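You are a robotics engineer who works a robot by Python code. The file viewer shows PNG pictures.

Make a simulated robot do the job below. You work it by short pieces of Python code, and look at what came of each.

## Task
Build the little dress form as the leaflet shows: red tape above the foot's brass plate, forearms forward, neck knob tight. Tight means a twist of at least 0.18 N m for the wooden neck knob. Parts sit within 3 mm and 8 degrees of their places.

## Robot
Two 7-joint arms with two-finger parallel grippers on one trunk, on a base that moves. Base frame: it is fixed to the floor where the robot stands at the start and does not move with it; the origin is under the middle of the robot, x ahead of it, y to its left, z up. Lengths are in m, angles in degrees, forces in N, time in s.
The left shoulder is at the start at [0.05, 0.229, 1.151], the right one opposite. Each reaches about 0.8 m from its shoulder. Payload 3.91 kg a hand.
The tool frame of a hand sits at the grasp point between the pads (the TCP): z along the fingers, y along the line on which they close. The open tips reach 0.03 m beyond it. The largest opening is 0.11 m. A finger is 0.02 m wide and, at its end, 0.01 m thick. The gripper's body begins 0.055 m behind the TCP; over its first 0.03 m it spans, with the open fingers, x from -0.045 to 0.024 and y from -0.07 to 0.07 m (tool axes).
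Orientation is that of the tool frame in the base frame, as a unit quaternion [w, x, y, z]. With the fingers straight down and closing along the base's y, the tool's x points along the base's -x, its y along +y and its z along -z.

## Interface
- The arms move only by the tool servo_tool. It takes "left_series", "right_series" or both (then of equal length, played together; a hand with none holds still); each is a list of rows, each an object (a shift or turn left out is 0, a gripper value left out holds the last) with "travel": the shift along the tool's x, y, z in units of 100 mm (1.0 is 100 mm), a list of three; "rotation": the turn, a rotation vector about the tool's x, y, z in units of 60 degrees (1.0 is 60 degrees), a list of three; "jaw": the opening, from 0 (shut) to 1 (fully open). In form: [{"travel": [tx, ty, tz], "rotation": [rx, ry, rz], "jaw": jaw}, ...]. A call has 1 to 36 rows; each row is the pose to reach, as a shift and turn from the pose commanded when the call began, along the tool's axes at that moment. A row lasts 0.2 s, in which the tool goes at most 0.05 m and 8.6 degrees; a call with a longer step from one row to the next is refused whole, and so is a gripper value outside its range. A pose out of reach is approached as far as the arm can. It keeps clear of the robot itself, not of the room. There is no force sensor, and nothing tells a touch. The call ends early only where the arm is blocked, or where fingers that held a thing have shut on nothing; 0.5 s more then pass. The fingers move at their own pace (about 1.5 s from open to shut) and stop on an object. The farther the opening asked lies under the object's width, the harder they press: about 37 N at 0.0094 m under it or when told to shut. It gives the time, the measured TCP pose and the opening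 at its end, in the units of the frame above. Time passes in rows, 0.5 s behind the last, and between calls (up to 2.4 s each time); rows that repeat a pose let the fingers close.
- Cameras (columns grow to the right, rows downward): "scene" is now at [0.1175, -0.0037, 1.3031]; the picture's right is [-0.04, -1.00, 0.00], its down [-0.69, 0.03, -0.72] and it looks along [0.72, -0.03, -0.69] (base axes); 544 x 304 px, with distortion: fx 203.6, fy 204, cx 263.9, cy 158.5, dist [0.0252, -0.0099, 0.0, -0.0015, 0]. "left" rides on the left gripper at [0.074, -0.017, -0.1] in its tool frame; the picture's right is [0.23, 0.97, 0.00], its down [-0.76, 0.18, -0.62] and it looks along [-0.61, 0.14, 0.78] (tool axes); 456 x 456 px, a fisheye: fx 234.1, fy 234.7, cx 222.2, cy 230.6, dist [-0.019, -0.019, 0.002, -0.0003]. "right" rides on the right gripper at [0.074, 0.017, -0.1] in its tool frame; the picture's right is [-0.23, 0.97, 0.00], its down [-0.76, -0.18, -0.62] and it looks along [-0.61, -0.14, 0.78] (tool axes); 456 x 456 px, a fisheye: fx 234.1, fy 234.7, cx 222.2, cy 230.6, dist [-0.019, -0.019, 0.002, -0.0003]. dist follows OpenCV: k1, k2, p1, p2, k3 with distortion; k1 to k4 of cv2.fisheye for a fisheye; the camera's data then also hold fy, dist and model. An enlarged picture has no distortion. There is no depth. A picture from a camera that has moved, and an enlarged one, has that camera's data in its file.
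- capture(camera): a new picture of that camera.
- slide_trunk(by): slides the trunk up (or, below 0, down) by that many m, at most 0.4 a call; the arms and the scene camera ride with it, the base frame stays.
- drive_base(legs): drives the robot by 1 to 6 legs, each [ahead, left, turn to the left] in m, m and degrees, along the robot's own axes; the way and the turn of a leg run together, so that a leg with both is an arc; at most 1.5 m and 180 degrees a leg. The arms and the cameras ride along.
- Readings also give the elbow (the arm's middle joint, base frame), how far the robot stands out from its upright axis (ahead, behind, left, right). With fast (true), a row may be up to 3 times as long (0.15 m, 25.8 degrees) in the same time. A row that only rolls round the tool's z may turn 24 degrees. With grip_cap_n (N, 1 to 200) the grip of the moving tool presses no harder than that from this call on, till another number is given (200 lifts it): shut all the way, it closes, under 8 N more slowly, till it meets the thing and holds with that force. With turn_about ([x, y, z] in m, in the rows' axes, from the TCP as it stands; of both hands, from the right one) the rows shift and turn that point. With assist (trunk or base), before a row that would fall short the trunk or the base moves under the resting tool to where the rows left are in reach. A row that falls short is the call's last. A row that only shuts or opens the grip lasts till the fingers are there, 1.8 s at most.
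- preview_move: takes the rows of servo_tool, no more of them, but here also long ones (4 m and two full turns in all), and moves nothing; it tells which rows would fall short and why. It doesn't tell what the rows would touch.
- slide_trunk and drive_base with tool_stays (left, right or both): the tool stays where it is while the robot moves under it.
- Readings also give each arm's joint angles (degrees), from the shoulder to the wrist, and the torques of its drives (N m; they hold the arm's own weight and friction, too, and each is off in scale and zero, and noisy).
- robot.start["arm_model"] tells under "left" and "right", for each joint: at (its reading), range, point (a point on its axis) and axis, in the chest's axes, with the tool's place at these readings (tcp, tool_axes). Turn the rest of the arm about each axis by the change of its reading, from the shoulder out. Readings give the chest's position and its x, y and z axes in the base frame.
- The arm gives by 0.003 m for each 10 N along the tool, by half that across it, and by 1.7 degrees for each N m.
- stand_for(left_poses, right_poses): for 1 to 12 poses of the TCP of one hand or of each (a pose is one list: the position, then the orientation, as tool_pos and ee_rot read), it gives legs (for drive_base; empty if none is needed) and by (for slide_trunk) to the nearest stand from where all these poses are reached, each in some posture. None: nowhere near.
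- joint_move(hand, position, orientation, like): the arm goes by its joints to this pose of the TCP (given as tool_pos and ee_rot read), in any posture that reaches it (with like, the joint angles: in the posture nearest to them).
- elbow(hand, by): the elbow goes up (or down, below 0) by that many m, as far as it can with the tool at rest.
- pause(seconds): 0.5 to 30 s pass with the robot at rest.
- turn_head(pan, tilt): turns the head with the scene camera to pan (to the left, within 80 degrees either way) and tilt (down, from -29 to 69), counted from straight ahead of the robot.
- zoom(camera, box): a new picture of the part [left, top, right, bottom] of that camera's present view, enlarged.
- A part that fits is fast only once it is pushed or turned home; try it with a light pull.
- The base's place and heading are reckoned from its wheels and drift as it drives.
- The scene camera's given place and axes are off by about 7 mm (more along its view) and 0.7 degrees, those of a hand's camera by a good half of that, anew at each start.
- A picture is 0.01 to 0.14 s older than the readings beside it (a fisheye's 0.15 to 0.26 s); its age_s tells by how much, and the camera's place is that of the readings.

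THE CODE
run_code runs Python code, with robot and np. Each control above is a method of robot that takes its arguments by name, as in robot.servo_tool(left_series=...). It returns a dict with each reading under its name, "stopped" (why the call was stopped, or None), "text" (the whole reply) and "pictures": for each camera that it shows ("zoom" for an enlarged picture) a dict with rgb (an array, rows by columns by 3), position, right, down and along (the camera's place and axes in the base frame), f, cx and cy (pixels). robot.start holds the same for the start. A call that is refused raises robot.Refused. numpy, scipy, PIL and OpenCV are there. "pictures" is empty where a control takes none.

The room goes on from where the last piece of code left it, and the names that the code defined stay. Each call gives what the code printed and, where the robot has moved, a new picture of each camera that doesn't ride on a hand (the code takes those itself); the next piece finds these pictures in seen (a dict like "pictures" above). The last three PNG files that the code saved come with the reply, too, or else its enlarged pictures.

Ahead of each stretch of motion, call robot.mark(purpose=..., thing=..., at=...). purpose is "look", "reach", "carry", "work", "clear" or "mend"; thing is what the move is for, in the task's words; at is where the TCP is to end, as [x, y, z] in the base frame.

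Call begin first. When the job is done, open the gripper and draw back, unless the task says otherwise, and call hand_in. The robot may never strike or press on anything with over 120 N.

Request:
begin()

```text
The code runs in /workdir/runs/start0.
t: 0.0
left_tool_pos: [0.5101, 0.3017, 1.0867]
left_ee_rot: [0.0, -0.001, 1.0, 0.0]
left_grip_width: 0.1099
left_joint angles: [104.9, 49.5, -89.7, 83.3, -81.6, 102.6, -145.2]
left_joint torques: [14.06, -0.96, 5.45, -0.4, 0.21, 0.09, 0.07]
left_elbow: [0.2579, 0.4527, 1.207]
right_tool_pos: [0.4025, -0.1044, 1.0768]
right_ee_rot: [0.0, 0.0, 1.0, 0.0]
right_grip_width: 0.1101
right_joint angles: [85.4, 29.5, -62.6, 107.8, -86.0, 115.1, -101.7]
right_joint torques: [14.92, -0.24, 3.04, -0.69, -0.05, -0.08, 0.07]
right_elbow: [0.3291, -0.3647, 1.1353]
trunk travel left (down, up): [-0.371, 0.132]
robot x, y, heading: [-0.0017, 0.0014, -0.1]
stands out: [0.558, 0.295, 0.513, 0.434]
chest position: [-0.0003, 0.0, 1.1521]
chest axes: [[1.0, 0.0, 0.0], [0.0, 1.0, 0.0], [0.0, 0.0, 1.0]]
head pan, tilt: [-2.4, 43.6]
at 0 s; pictures: scene
```

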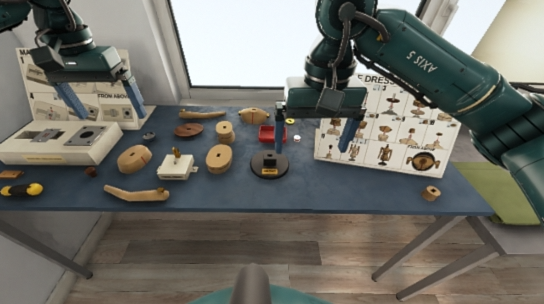

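```python
import numpy as np, cv2
from PIL import Image
print(robot.start.keys())
print(robot.start['arm_model'])
def sv(p,name,scale=1):
    im=Image.fromarray(p['rgb'].astype(np.uint8))
    if scale!=1: im=im.resize((int(im.width*scale),int(im.height*scale)),Image.LANCZOS)
    im.save(name)
r=robot.zoom(camera='scene',box=[300,60,480,190])
print(r['text'], r['pictures']['zoom']['rgb'].shape)
sv(r['pictures']['zoom'],'a.png')
r=robot.zoom(camera='scene',box=[0,30,180,180])
sv(r['pictures']['zoom'],'b.png')
r=robot.zoom(camera='scene',box=[90,90,320,220])
sv(r['pictures']['zoom'],'c.png')
print({k:v for k,v in r['pictures']['zoom'].items() if k!='rgb'})
```

```text
dict_keys(['stopped', 'text', 't', 'left_tool_pos', 'left_ee_rot', 'left_grip_width', 'left_joint angles', 'left_joint torques', 'left_elbow', 'right_tool_pos', 'right_ee_rot', 'right_grip_width', 'right_joint angles', 'right_joint torques', 'right_elbow', 'trunk travel left (down, up)', 'robot x, y, heading', 'stands out', 'chest position', 'chest axes', 'head pan, tilt', 'pictures', 'arm_model'])
{'left': {'at': [104.94, 49.46, -89.71, 83.26, -81.59, 102.65, -145.17], 'range': [[-66.0, 170.0], [-23.0, 147.0], [-147.0, 147.0], [2.0, 144.0], [-164.0, 164.0], [-115.0, 115.0], [-172.0, 172.0]], 'point': [[0.05, 0.1646, 0.0], [0.05, 0.229, 0.0], [0.1084, 0.2997, 0.0156], [0.2593, 0.4516, 0.056], [0.347, 0.4148, 0.0798], [0.5106, 0.3013, 0.1245], [0.5106, 0.3013, 0.0695]], 'axis': [[0.0, -1.0, 0.0], [-0.2578, 0.0, 0.9662], [-0.628, -0.76, -0.1675], [0.2615, -0.0033, -0.9652], [-0.8016, 0.5562, -0.2191], [0.5701, 0.8216, 0.0001], [-0.0002, 0.0, 1.0]], 'slides': [False, False, False, False, False, False, False], 'tcp': [0.5106, 0.3013, -0.0655], 'tool_axes': [[-1.0, -0.0013, -0.0002], [-0.0013, 1.0, 0.0], [0.0002,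 0.0, -1.0]]}, 'right': {'at': [85.39, 29.45, -62.6, 107.81, -86.01, 115.14, -101.73], 'range': [[-66.0, 170.0], [-23.0, 147.0], [-147.0, 147.0], [2.0, 144.0], [-164.0, 164.0], [-115.0, 115.0], [-172.0, 172.0]], 'point': [[0.05, -0.1646, 0.0], [0.05, -0.229, 0.0], [0.1307, -0.2747, -0.0065], [0.3285, -0.366, -0.0132], [0.3656, -0.2855, 0.0288], [0.4031, -0.1047, 0.1155], [0.4031, -0.1047, 0.0605]], 'axis': [[0.0, -1.0, 0.0], [-0.0803, 0.0, -0.9968], [0.868, -0.4917, -0.0699], [-0.1542, -0.4008, 0.9031], [0.184, 0.8864, 0.4248], [-0.9791, 0.2033, 0.0], [0.0, -0.0001, -1.0]], 'slides': [False, False, False, False, False, False, False], 'tcp': [0.4031, -0.1047, -0.0745], 'tool_axes': [[-1.0, -0.0001, 0.0], [-0.0001, 1.0, -0.0001], [0.0, -0.0001, -1.0]]}}
2.38 times; it has an f, cx and cy of its own (307, 544, 3)
{'position': array([ 0.1175, -0.0037,  1.3031]), 'right': array([-0.0414, -0.9991,  0.    ]), 'down': array([-0.6892,  0.0285, -0.724 ]), 'along': array([ 0.7234, -0.03  , -0.6898]), 'f': 483.7, 'cx': 408.5, 'cy': 161.7, 'age_s': 0.041}
at 0 s; pictures: a.png, b.png, c.png
```

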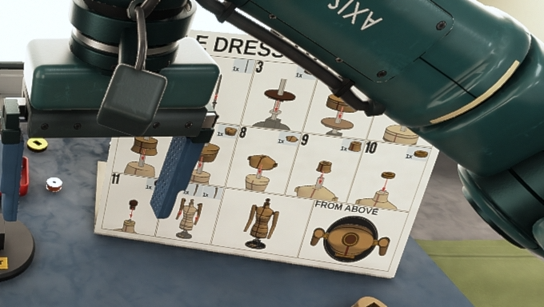

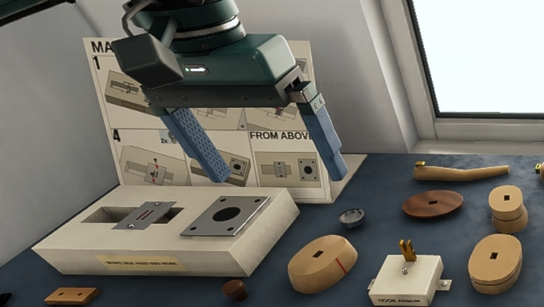

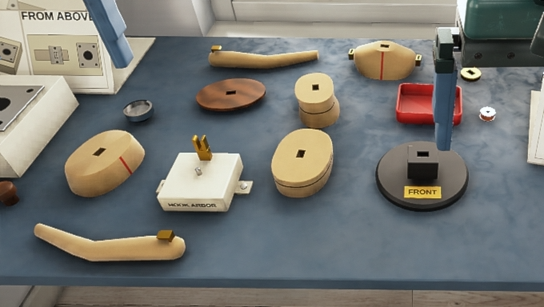

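```python
r=robot.capture(camera='right'); sv(r['pictures']['right'],'a.png',2)
print({k:v for k,v in r['pictures']['right'].items() if k!='rgb'})
r=robot.capture(camera='left'); sv(r['pictures']['left'],'b.png',2)
r=robot.capture(camera='scene'); sv(r['pictures']['scene'],'c.png',2.5)
```

```text
{'position': array([ 0.3302, -0.0868,  1.1773]), 'right': array([ 2.274e-01,  9.738e-01, -7.000e-04]), 'down': array([ 0.7619, -0.1776,  0.6228]), 'along': array([ 0.6064, -0.1422, -0.7823]), 'f': 234.1, 'cx': 222.2, 'cy': 230.6, 'fy': 234.7, 'dist': array([-0.019 , -0.019 ,  0.002 , -0.0003]), 'model': 'fisheye', 'age_s': 0.212}
at 0 s; pictures: a.png, b.png, c.png
```

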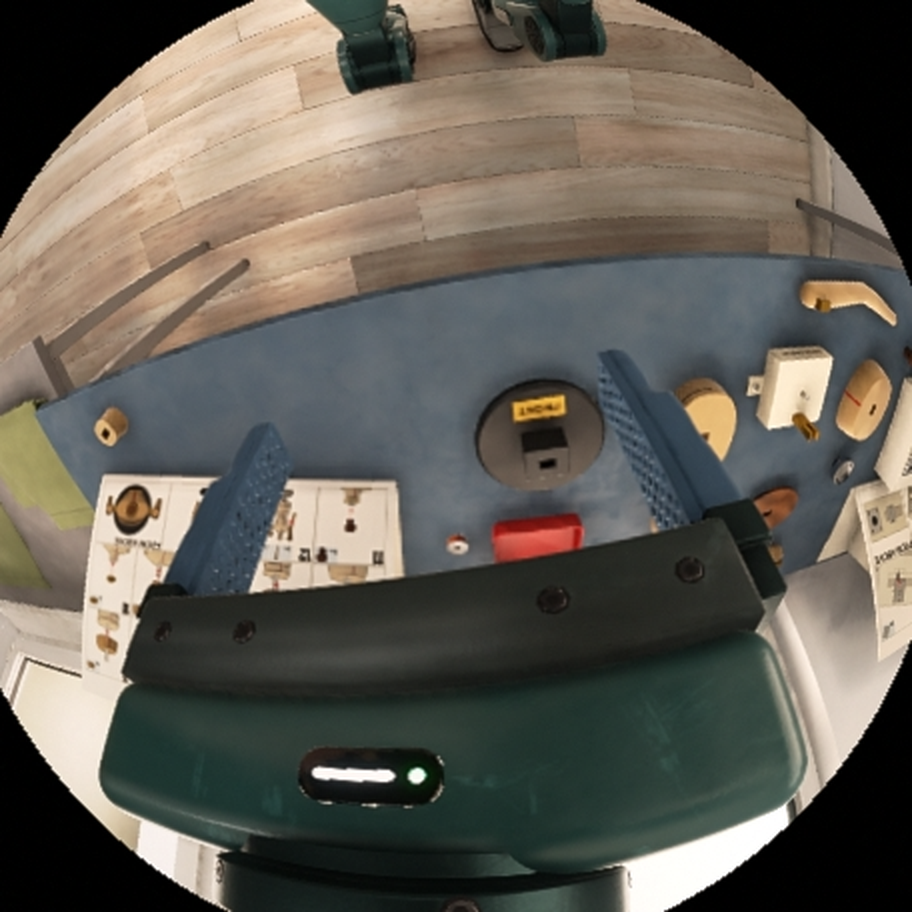

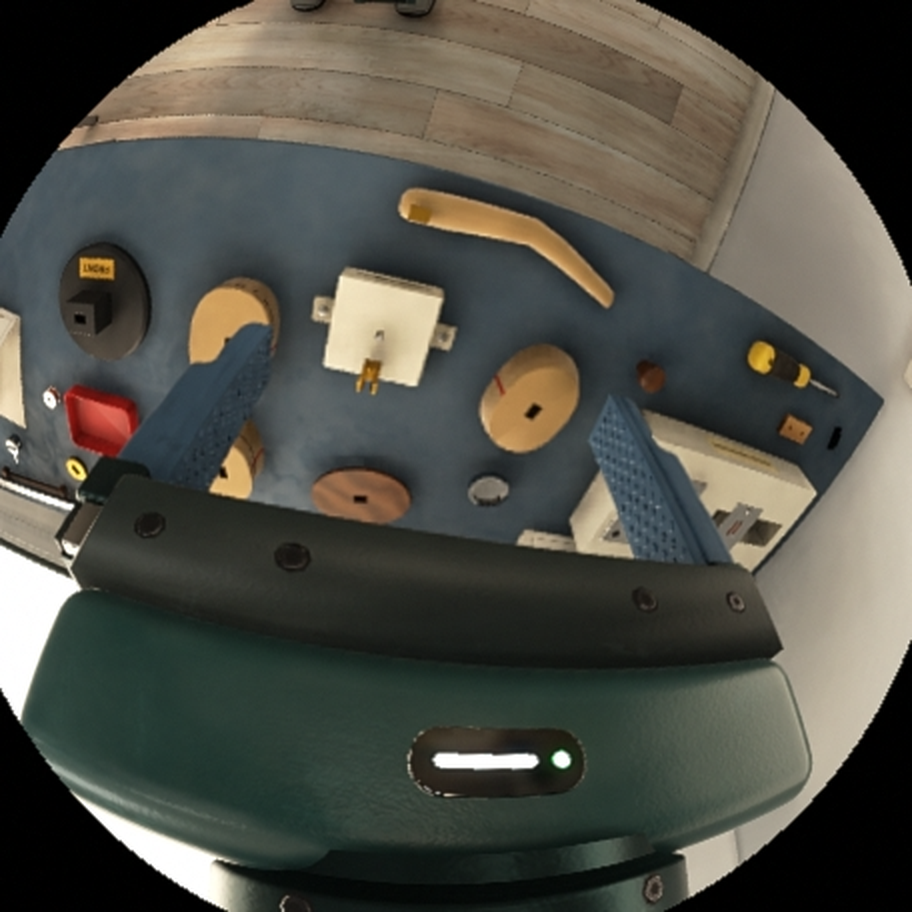

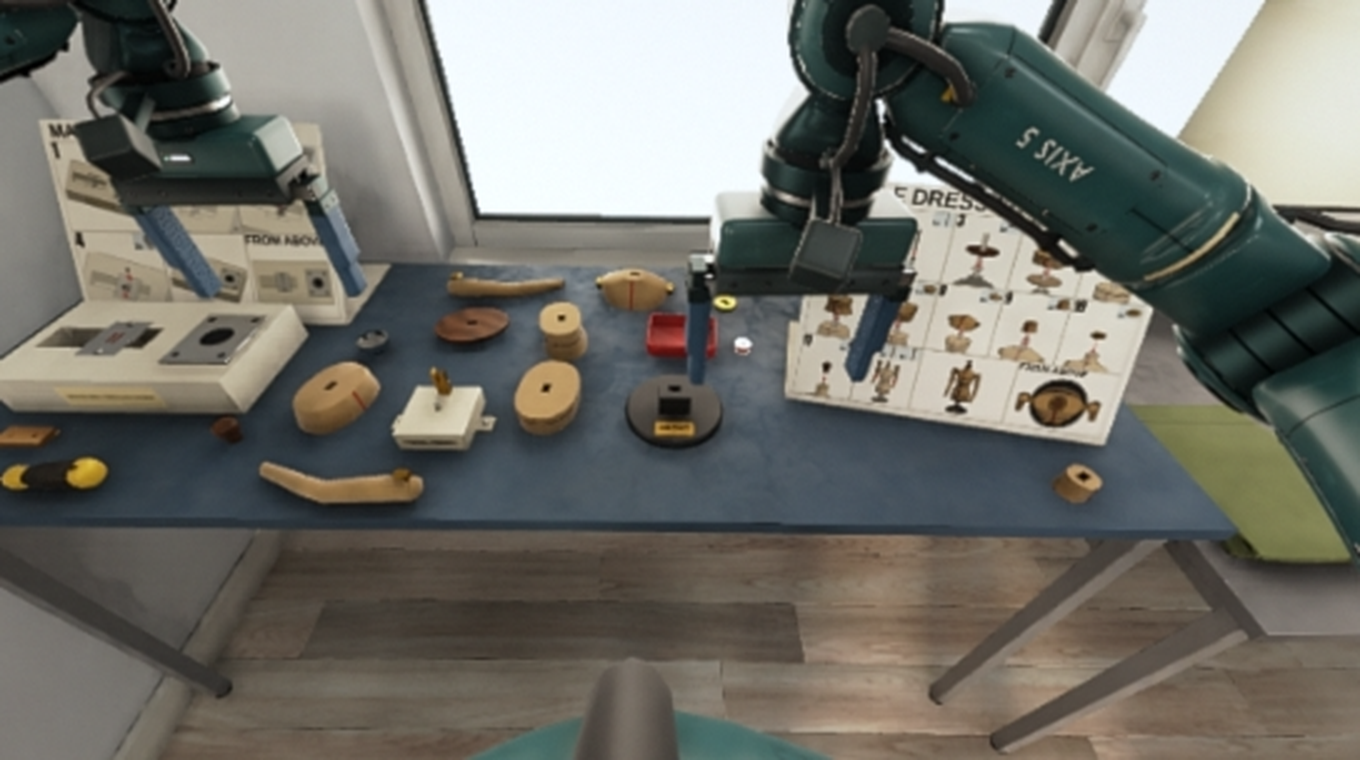

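```python
def Z(box,name,cam='scene',scale=2):
    r=robot.zoom(camera=cam,box=box); p=r['pictures']['zoom']; sv(p,name,scale); return p
Z([370,75,460,126],'a.png');Z([370,100,460,150],'b.png');Z([350,125,450,182],'c.png')
```

```text
at 0 s; pictures: a.png, b.png, c.png
```

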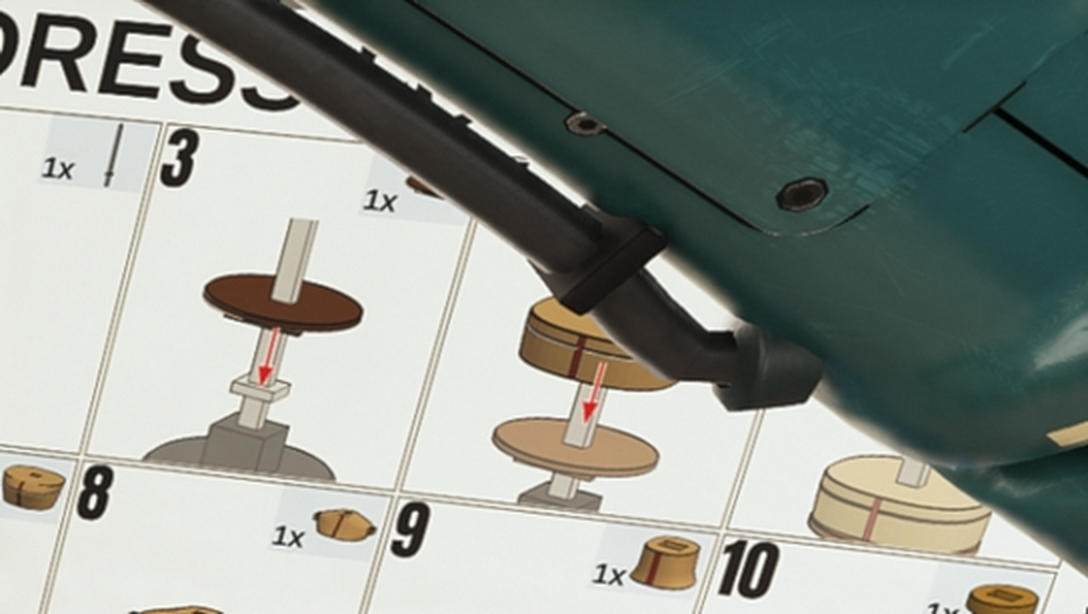

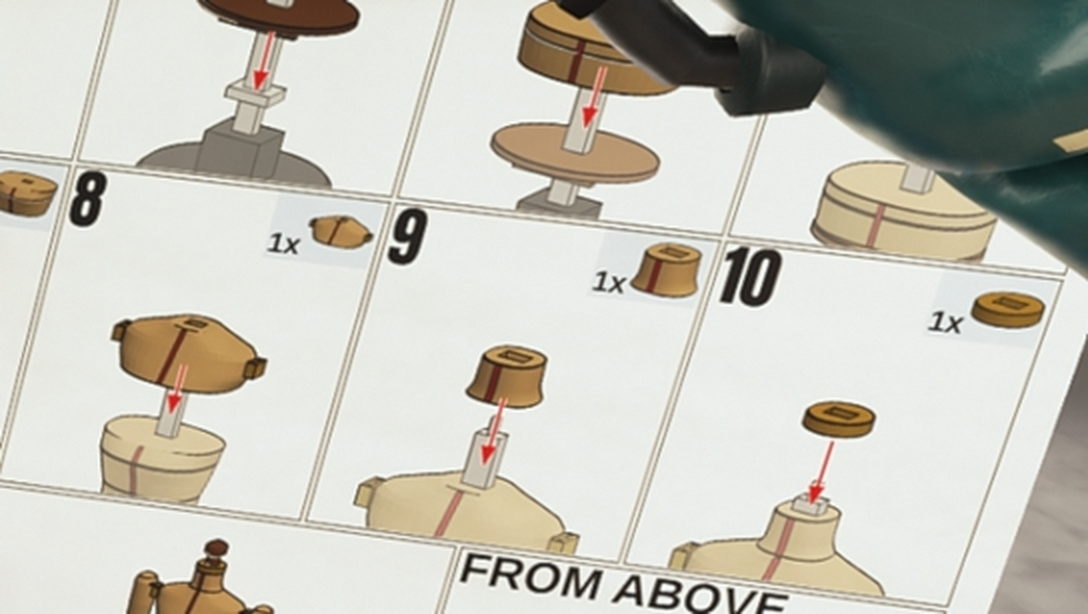

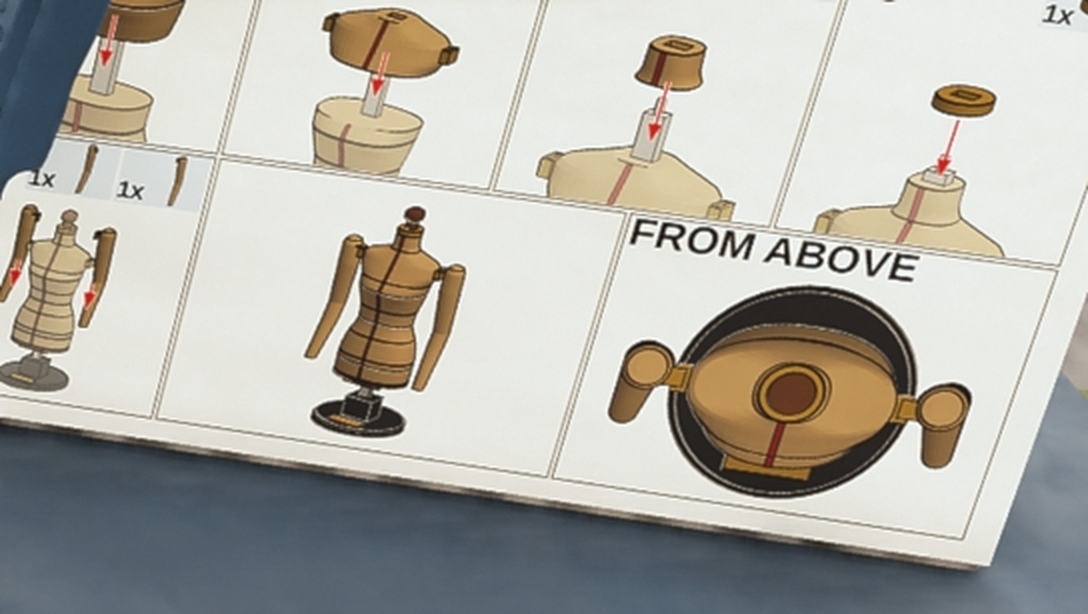

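```python
Z([305,110,385,170],'a.png');Z([230,95,320,146],'b.png');Z([160,95,250,146],'c.png')
```

```text
at 0 s; pictures: a.png, b.png, c.png
```

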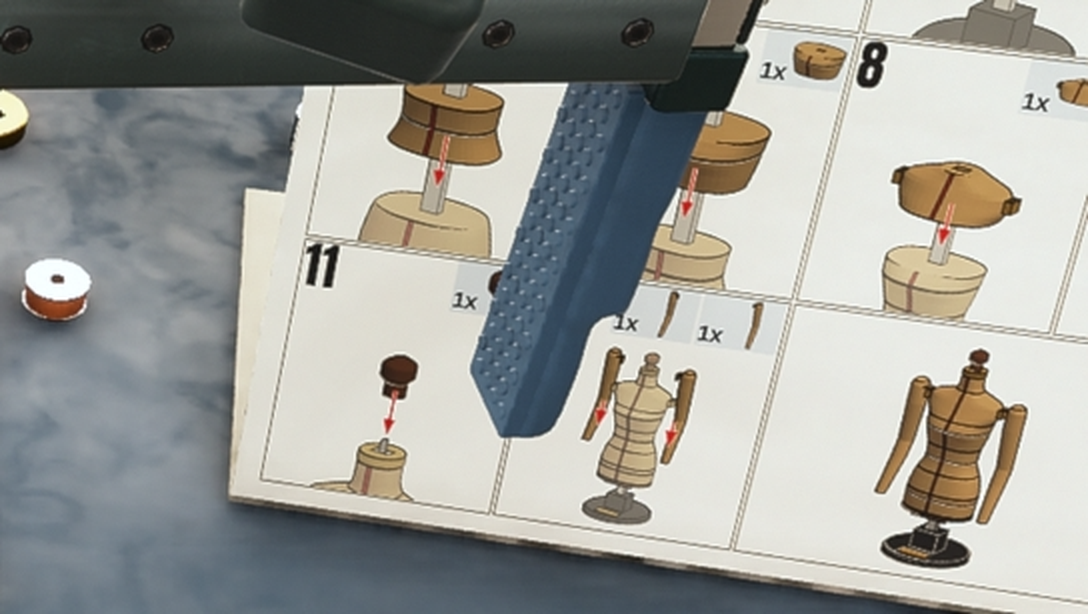

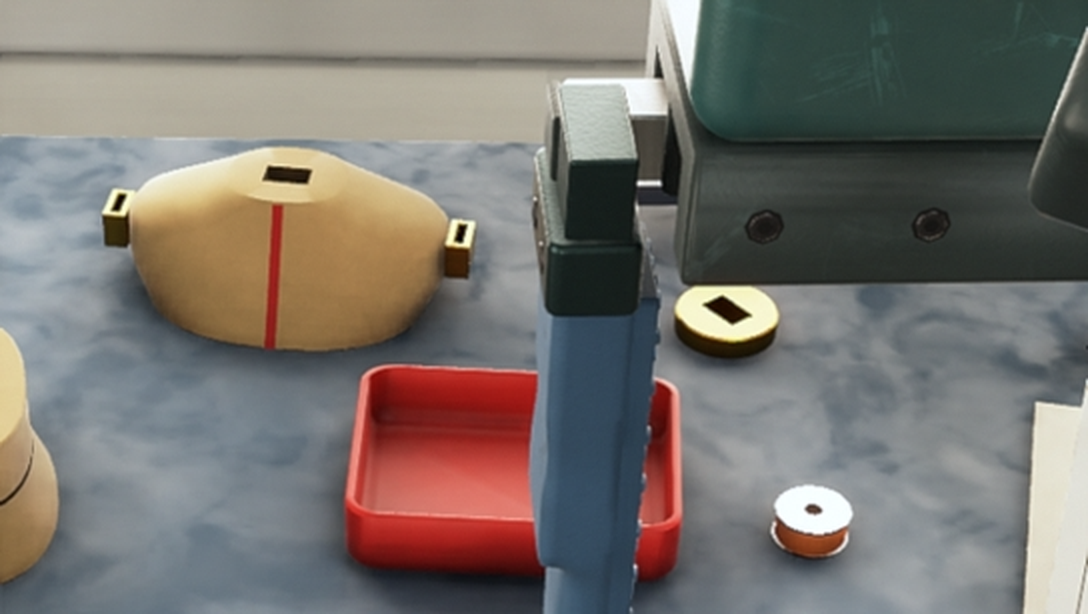

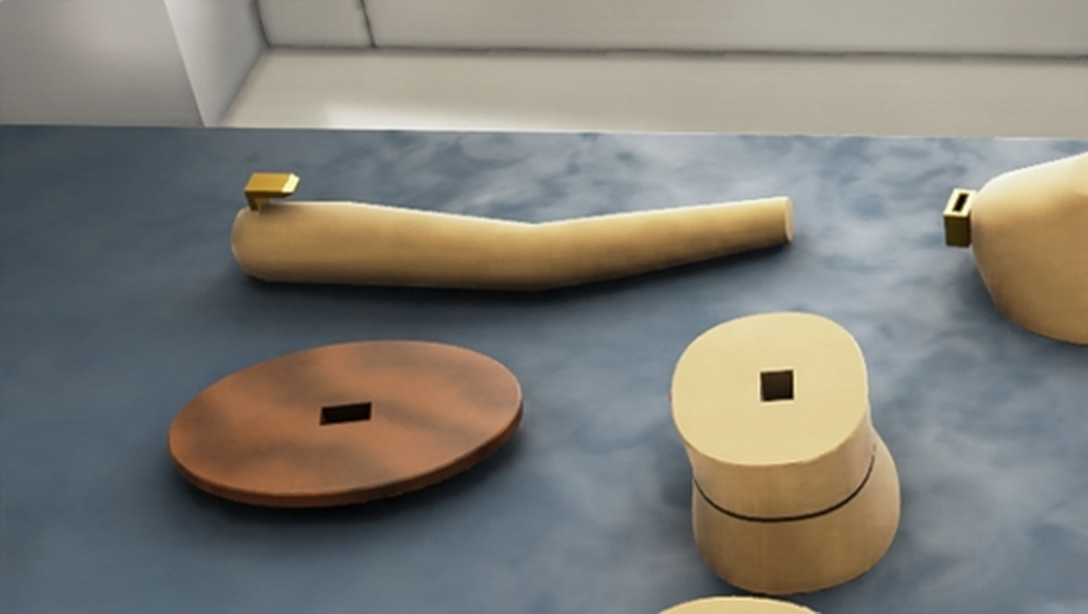

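```python
Z([80,135,170,186],'a.png');Z([195,130,295,186],'b.png');Z([95,165,185,216],'c.png')
```

```text
at 0 s; pictures: a.png, b.png, c.png
```

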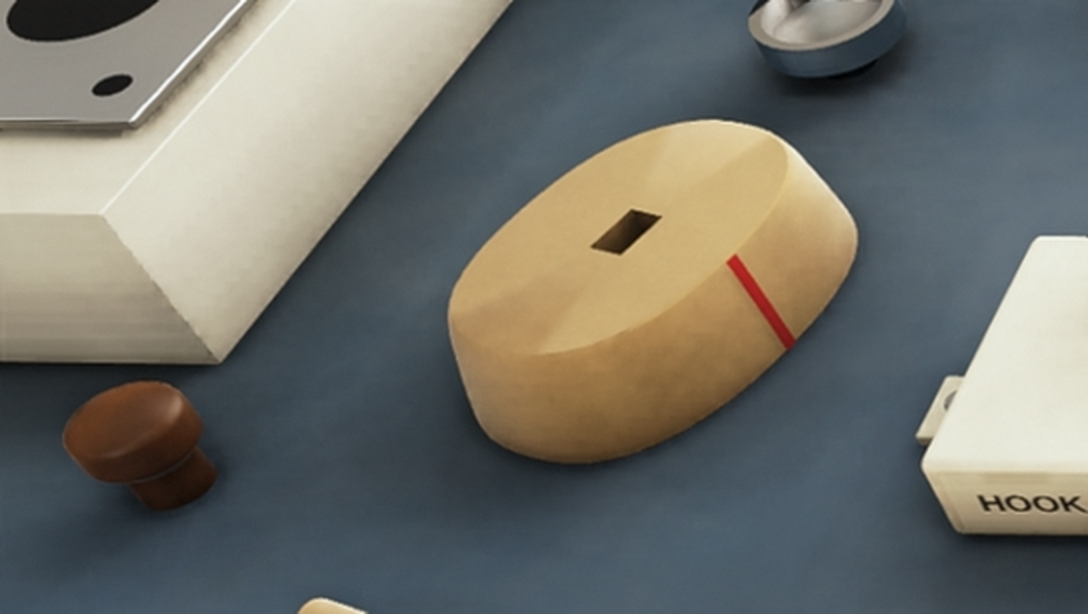

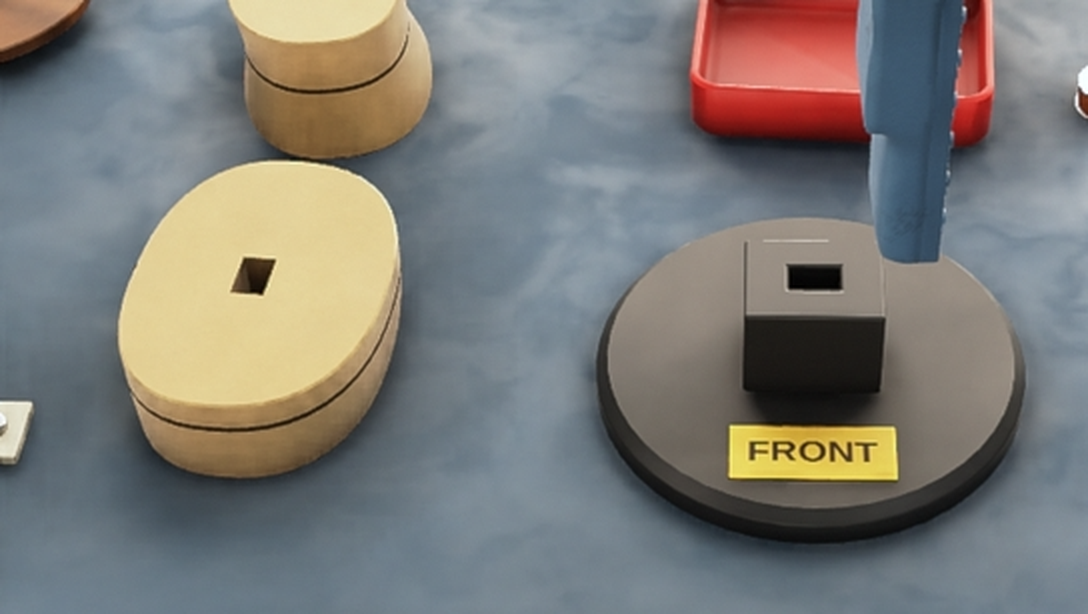

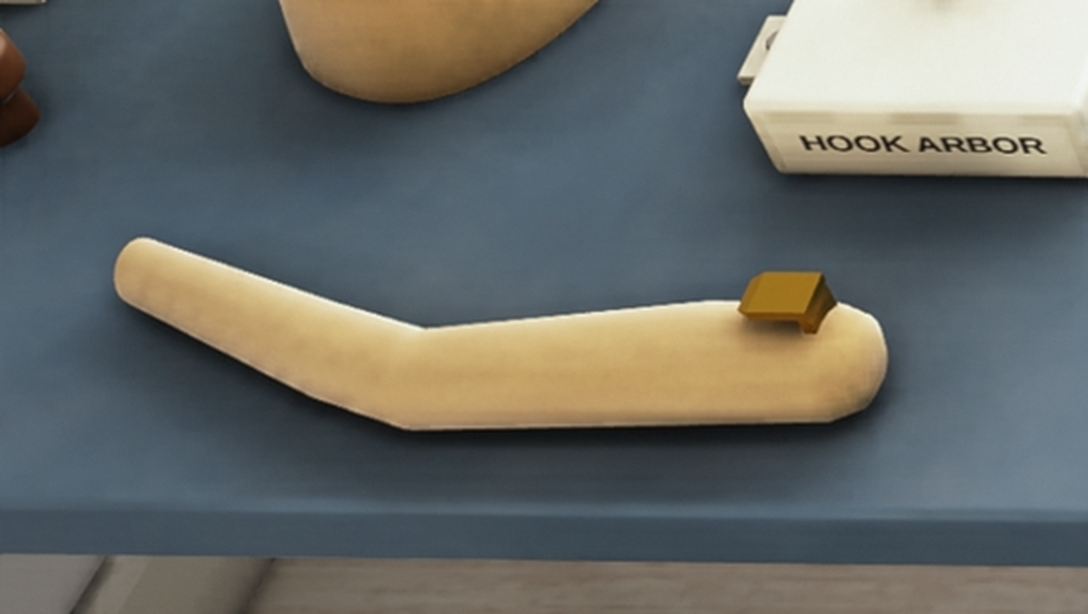

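```python
p=Z([0,180,90,270],'a.png','left');print({k:v for k,v in p.items() if k!='rgb'},p['rgb'].shape)
Z([70,120,190,260],'b.png','left');Z([400,170,470,215],'c.png')
```

```text
{'position': array([0.4372, 0.285 , 1.1873]), 'right': array([-2.279e-01,  9.736e-01,  9.000e-04]), 'down': array([0.7618, 0.1778, 0.6229]), 'along': array([ 0.6063,  0.1426, -0.7823]), 'f': 497.5, 'cx': 774.5, 'cy': 248.3, 'age_s': 0.2} (456, 456, 3)
at 0 s; pictures: a.png, b.png, c.png
```

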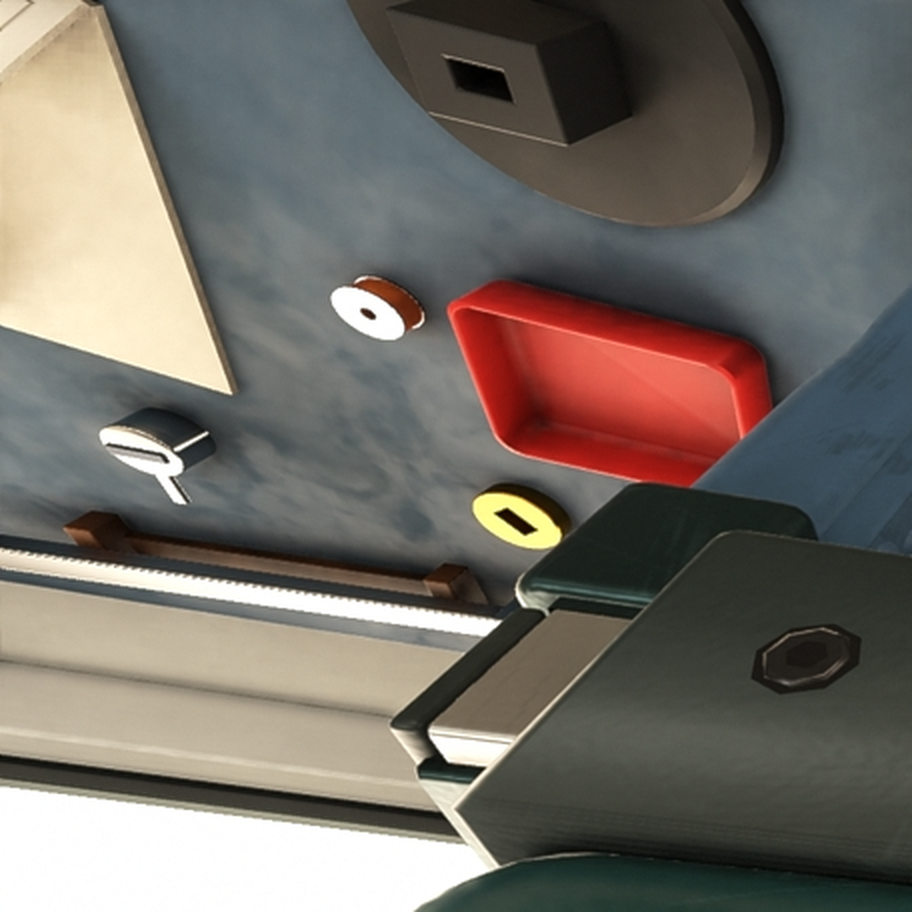

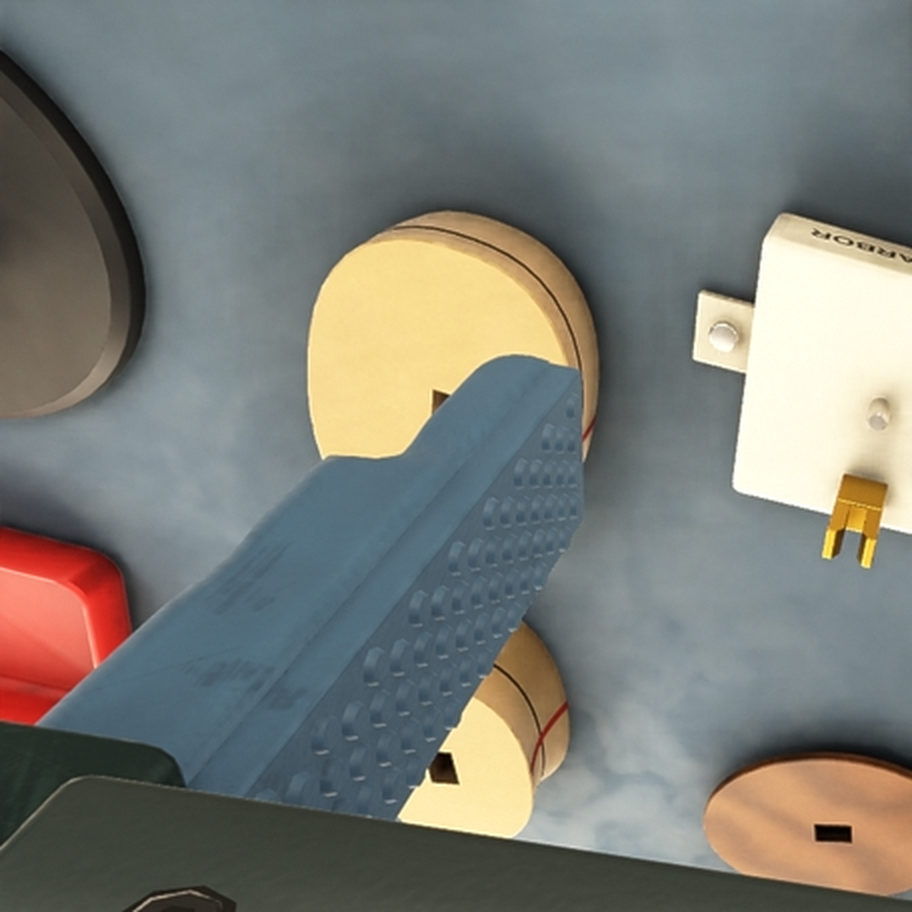

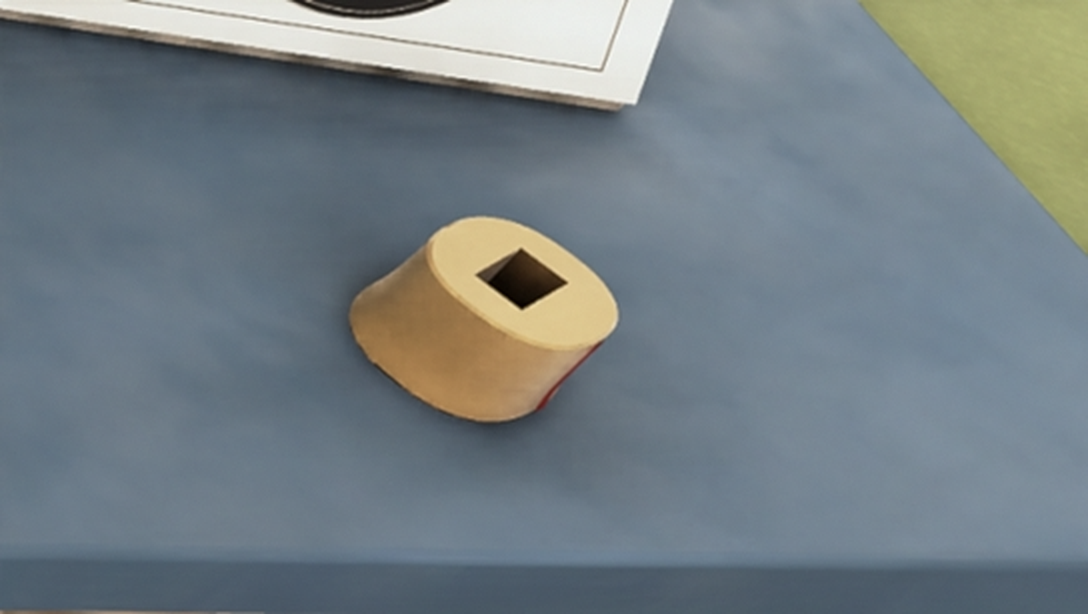

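```python
lib = r'''
import numpy as np, cv2
from PIL import Image, ImageDraw
from scipy.spatial.transform import Rotation as Rot, Slerp
np.set_printoptions(precision=4,suppress=True,linewidth=160)
def sv(p,name,scale=1):
    a=p['rgb'] if isinstance(p,dict) else p
    im=Image.fromarray(np.asarray(a).astype(np.uint8))
    if scale!=1: im=im.resize((int(im.width*scale),int(im.height*scale)),Image.LANCZOS)
    im.save(name)
def Rcam(p):
    R=np.array([p['right'],p['down'],p['along']],float).T
    u,s,vt=np.linalg.svd(R); return u@vt
def ray(p,uv,scale=1):
    u,v=(np.array(uv,float)+0.5)/scale-0.5
    fy=p.get('fy',p['f'])
    K=np.array([[p['f'],0,p['cx']],[0,fy,p['cy']],[0,0,1.]])
    if 'dist' in p and p.get('model')=='fisheye':
        n=cv2.fisheye.undistortPoints(np.array([[[u,v]]]),K,np.array(p['dist'],float))[0,0]
    elif 'dist' in p:
        n=cv2.undistortPoints(np.array([[[u,v]]]),K,np.array(p['dist'],float))[0,0]
    else: n=np.array([(u-p['cx'])/p['f'],(v-p['cy'])/fy])
    d=Rcam(p)@np.array([n[0],n[1],1.]); return np.array(p['position'],float),d/np.linalg.norm(d)
def proj(p,X,scale=1):
    X=np.atleast_2d(np.array(X,float)); c=(X-p['position'])@Rcam(p)
    fy=p.get('fy',p['f'])
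    K=np.array([[p['f'],0,p['cx']],[0,fy,p['cy']],[0,0,1.]])
    if 'dist' in p and p.get('model')=='fisheye':
        uv=cv2.fisheye.projectPoints(c[None],np.zeros(3),np.zeros(3),K,np.array(p['dist'],float))[0][0]
    elif 'dist' in p:
        uv=cv2.projectPoints(c,np.zeros(3),np.zeros(3),K,np.array(p['dist'],float))[0][:,0]
    else: uv=np.c_[p['f']*c[:,0]/c[:,2]+p['cx'],fy*c[:,1]/c[:,2]+p['cy']]
    return (uv+0.5)*scale-0.5
def onz(p,uv,z,scale=1):
    o,d=ray(p,uv,scale); return o+d*(z-o[2])/d[2]
def onplane(p,uv,P0,n,scale=1):
    o,d=ray(p,uv,scale); n=np.array(n,float); return o+d*((np.array(P0)-o)@n)/(d@n)
def tri(rays):
    A=np.zeros((3,3));b=np.zeros(3)
    for o,d in rays:
        M=np.eye(3)-np.outer(d,d);A+=M;b+=M@o
    X=np.linalg.solve(A,b)
    return X,[float(np.linalg.norm(np.cross(X-o,d))) for o,d in rays]
def q2R(q): return Rot.from_quat([q[1],q[2],q[3],q[0]]).as_matrix()
def R2q(R):
    x,y,z,w=Rot.from_matrix(R).as_quat(); return [float(w),float(x),float(y),float(z)]
def Rz(a): return Rot.from_euler('z',a,degrees=True).as_matrix()
def Ry(a): return Rot.from_euler('y',a,degrees=True).as_matrix()
def Rx(a): return Rot.from_euler('x',a,degrees=True).as_matrix()
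DOWN=np.diag([-1.,1,-1])
'''
open('lib.py','w').write(lib); exec(lib)
def Z(box,name=None,cam='scene',scale=2):
    r=robot.zoom(camera=cam,box=[int(round(b)) for b in box]); p=r['pictures']['zoom']
    if name: sv(p,name,scale)
    return p
def cap(cam,name=None,scale=2):
    r=robot.capture(camera=cam); p=r['pictures'][cam]
    if name: sv(p,name,scale)
    return p
S0=cap('scene');L0=cap('left');R0=cap('right')
print({k:v for k,v in S0.items() if k!='rgb'})
def ZX(cam,X,name=None,half=None,scale=2,base=None):
    p=base or cap(cam); u,v=proj(p,X)[0]
    W,H=(544,304) if cam=='scene' else (456,456)
    hw=half or (45 if cam=='scene' else 38); hh=hw*H/W
    u=min(max(u,hw),W-hw); v=min(max(v,hh),H-hh)
    return Z([u-hw,v-hh,u+hw,v+hh],name,cam,scale)
X,e=tri([ray(S0,(674,388),2.5),ray(R0,(547,464),2),ray(L0,(80,319),2)]);print(X,e)
fS=ZX('scene',X,'a.png');fR=ZX('right',X,'b.png');fL=ZX('left',X,'c.png')
```

```text
{'position': array([ 0.1175, -0.0037,  1.3031]), 'right': array([-0.0414, -0.9991,  0.    ]), 'down': array([-0.6892,  0.0285, -0.724 ]), 'along': array([ 0.7234, -0.03  , -0.6898]), 'f': 203.6, 'cx': 263.9, 'cy': 158.5, 'fy': 204.0, 'dist': array([ 0.0252, -0.0099,  0.    , -0.0015,  0.    ]), 'model': 'radial', 'age_s': 0.041}
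[ 0.6211 -0.0485  0.8341] [0.00657107893826033, 0.006160025779330214, 0.0036542071174933016]
at 0 s; pictures: a.png, b.png, c.png
```

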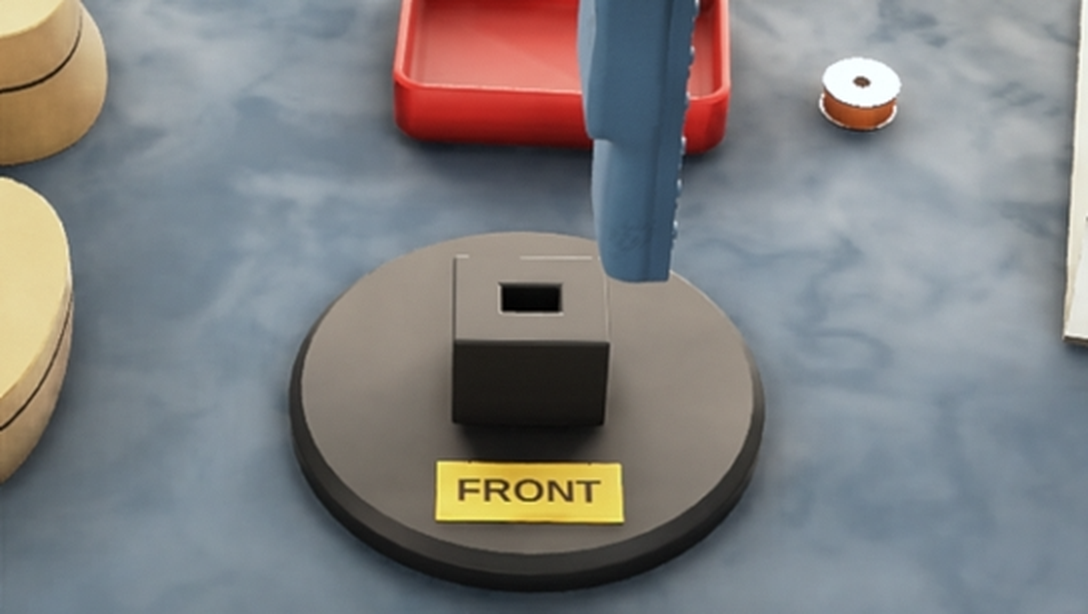

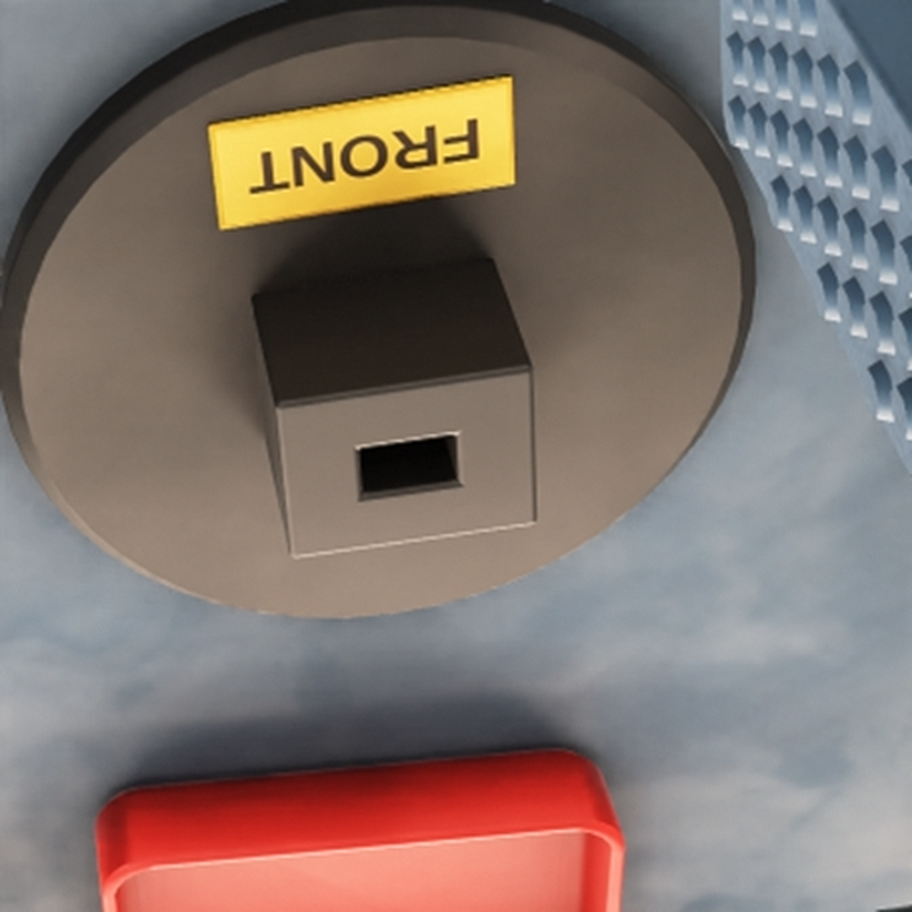

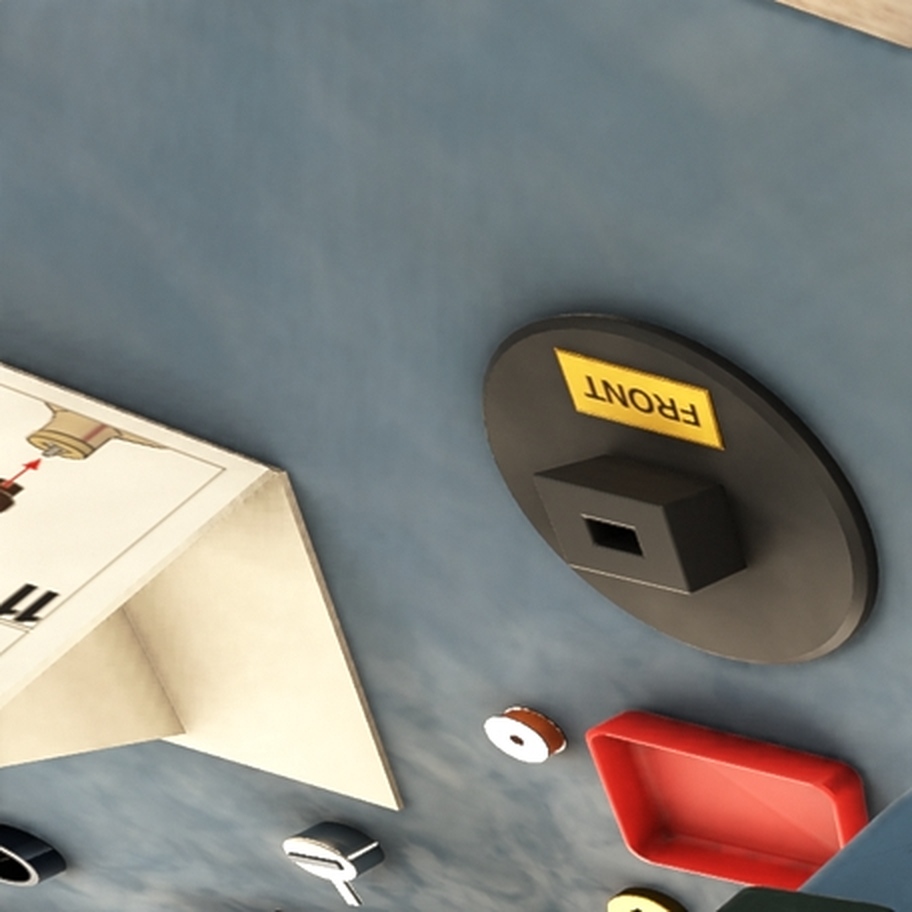

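```python
import time
t0=time.time()
def tiles(cam,x0,y0,x1,y1,w,h):
    out=[]
    for y in np.arange(y0,y1-h*0.3,h*0.8):
        for x in np.arange(x0,x1-w*0.3,w*0.8):
            W,H=(544,304) if cam=='scene' else (456,456)
            xx=min(x,W-w);yy=min(y,H-h)
            out.append(Z([xx,yy,xx+w,yy+h],None,cam))
    return out
TL0=tiles('left',20,70,360,280,76,76); print(len(TL0),time.time()-t0)
TR0=tiles('right',30,130,456,290,76,76); print(len(TR0),time.time()-t0)
def best(T,X):
    sc=[]
    for p in T:
        uv=proj(p,X)[0];H,W=p['rgb'].shape[:2]
        sc.append(max(abs(uv[0]-W/2)/W,abs(uv[1]-H/2)/H))
    return T[int(np.argmin(sc))]
p=Z([20,270,100,350],None,'right'); sv(p['rgb'][::-1,::-1],'a.png',2)
p=Z([0,200,50,260],None,'left'); sv(p['rgb'][::-1,::-1],'b.png',2)
for nm,uv in dict(edgeF=(700,525),edgeB=(550,266),leafL=(787,398),leafR=(1105,443),neck=(1077,490),knob=(228,438),A=(338,410),B=(548,410),waist=(566,345),sh=(636,300),plate=(472,330),armF=(370,492),armB=(500,292),washer=(725,305)).items():
    print(nm,onz(S0,uv,0.785,2.5))
```

```text
24 36.58030700683594
21 71.35261940956116
edgeF [ 0.4431 -0.0634  0.785 ]
edgeB [1.0509 0.1799 0.785 ]
leafL [ 0.651  -0.2122  0.785 ]
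leafR [ 0.5475 -0.6162  0.785 ]
neck [ 0.4745 -0.5311  0.785 ]
knob [0.6053 0.5562 0.785 ]
A [0.6531 0.433  0.785 ]
B [0.6405 0.1361 0.785 ]
waist [0.7913 0.1243 0.785 ]
sh [0.9209 0.0081 0.785 ]
plate [0.839  0.2874 0.785 ]
armF [0.5073 0.3359 0.785 ]
armB [0.9574 0.262  0.785 ]
washer [ 0.8978 -0.1535  0.785 ]
at 0 s; pictures: a.png, b.png
```

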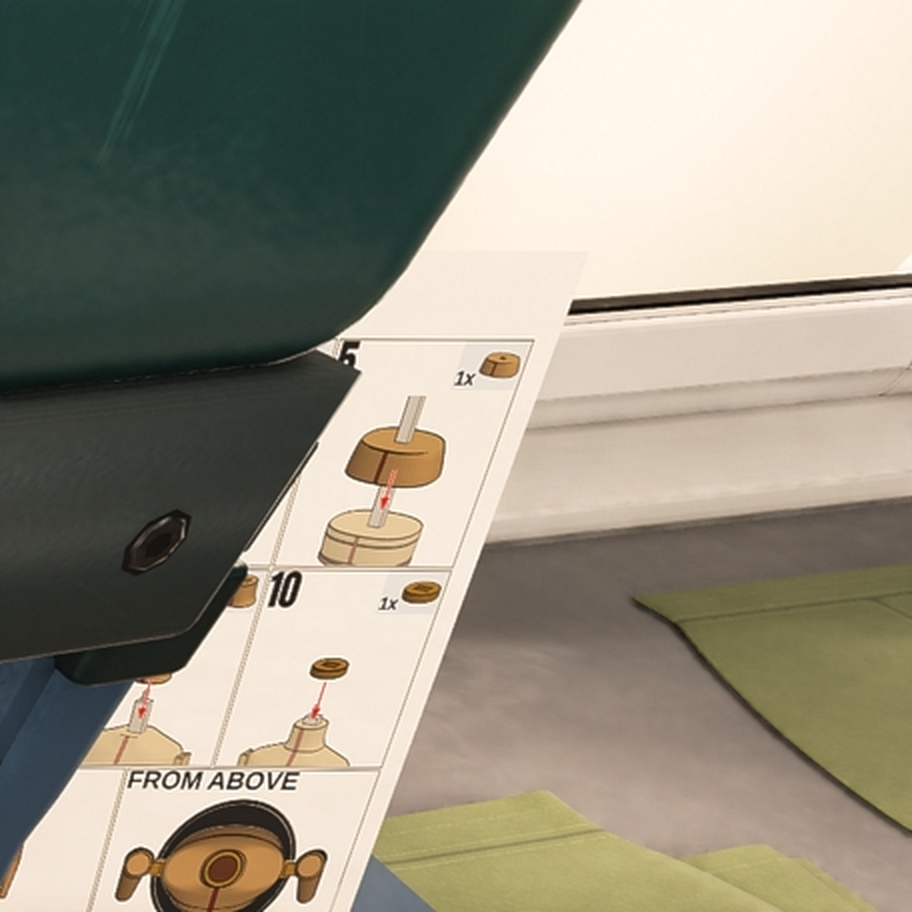

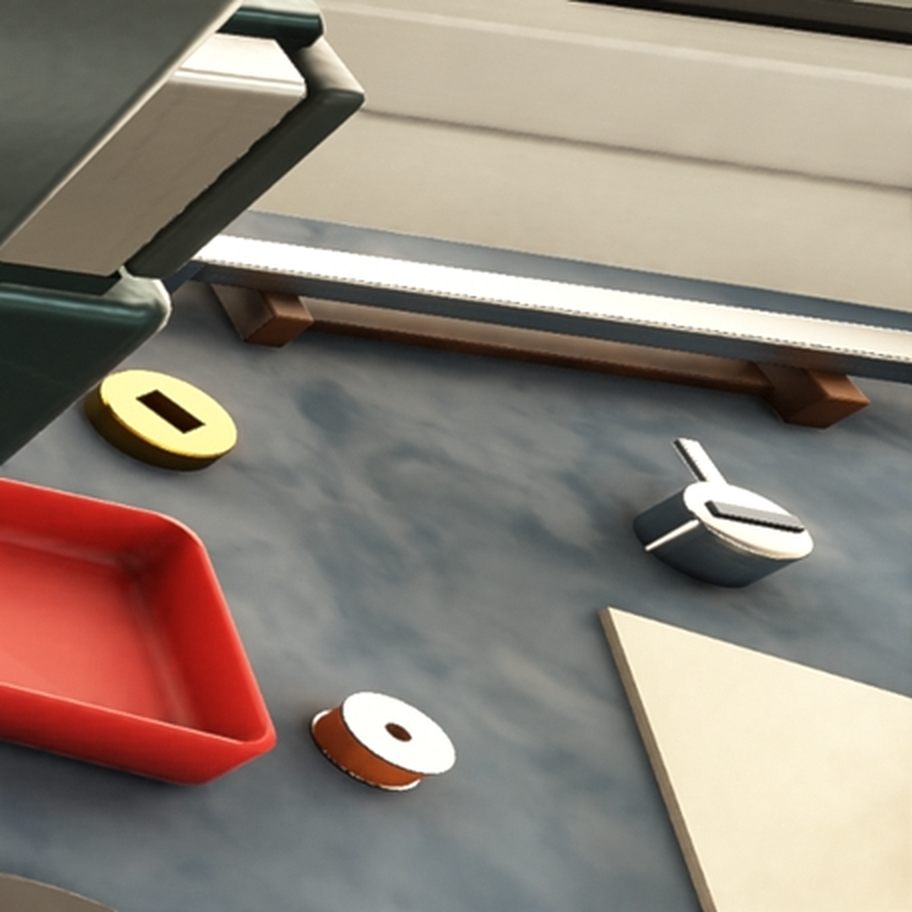

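```python
def ori(yaw=0,tilt=0,roll=0):
    # fingers down, tilted about the closing axis (fingers point forward for tilt>0), then yawed
    return Rz(yaw)@Ry(-tilt)@Rx(roll)@DOWN
def P7(p,R): return [float(x) for x in p]+R2q(R)
print(ori(0,40))
for nm,poses in dict(pole=[P7([0.98,-0.3,0.81],ori(90,0))],pole45=[P7([0.98,-0.3,0.81],ori(90,-45))],pole45b=[P7([0.98,-0.3,0.81],ori(90,45))],
     both=[P7([0.98,-0.3,0.81],ori(90,0)),P7([0.62,-0.05,0.9],ori(90,40)),P7([0.62,-0.05,1.2],ori(90,40))]).items():
    r=robot.stand_for(right_poses=poses);print(nm,r['text'])
for nm,uv in dict(w1=(375,90),w2=(570,60)).items(): print(nm,onz(R0,uv,0.05,2))
for nm,uv in dict(w1=(305,10),w2=(415,14)).items(): print(nm,onz(L0,uv,0.05,2))
p=Z([130,0,330,120],None,'right'); sv(p['rgb'][::-1,::-1],'a.png',2)
p=Z([0,130,70,260],None,'left'); sv(p['rgb'][::-1,::-1],'b.png',2)
```

```text
[[-0.766   0.      0.6428]
 [ 0.      1.      0.    ]
 [-0.6428  0.     -0.766 ]]
pole legs: [[0.225, -0.225, 0.0], [0.0, 0.0, 60.0]]
by: -0.1
pole45 legs: [[0.225, -0.075, 0.0], [0.0, 0.0, 60.0]]
by: -0.2
pole45b legs: [[0.225, -0.225, 0.0], [0.0, 0.0, 60.0]]
by: -0.2
both legs: [[0.225, -0.225, 0.0], [0.0, 0.0, 60.0]]
by: -0.2
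w1 [ 0.1375 -0.2029  0.05  ]
w2 [0.1394 0.2478 0.05  ]
w1 [ 0.0949 -0.1265  0.05  ]
w2 [0.0884 0.1355 0.05  ]
at 0 s; pictures: scene, a.png, b.png
```

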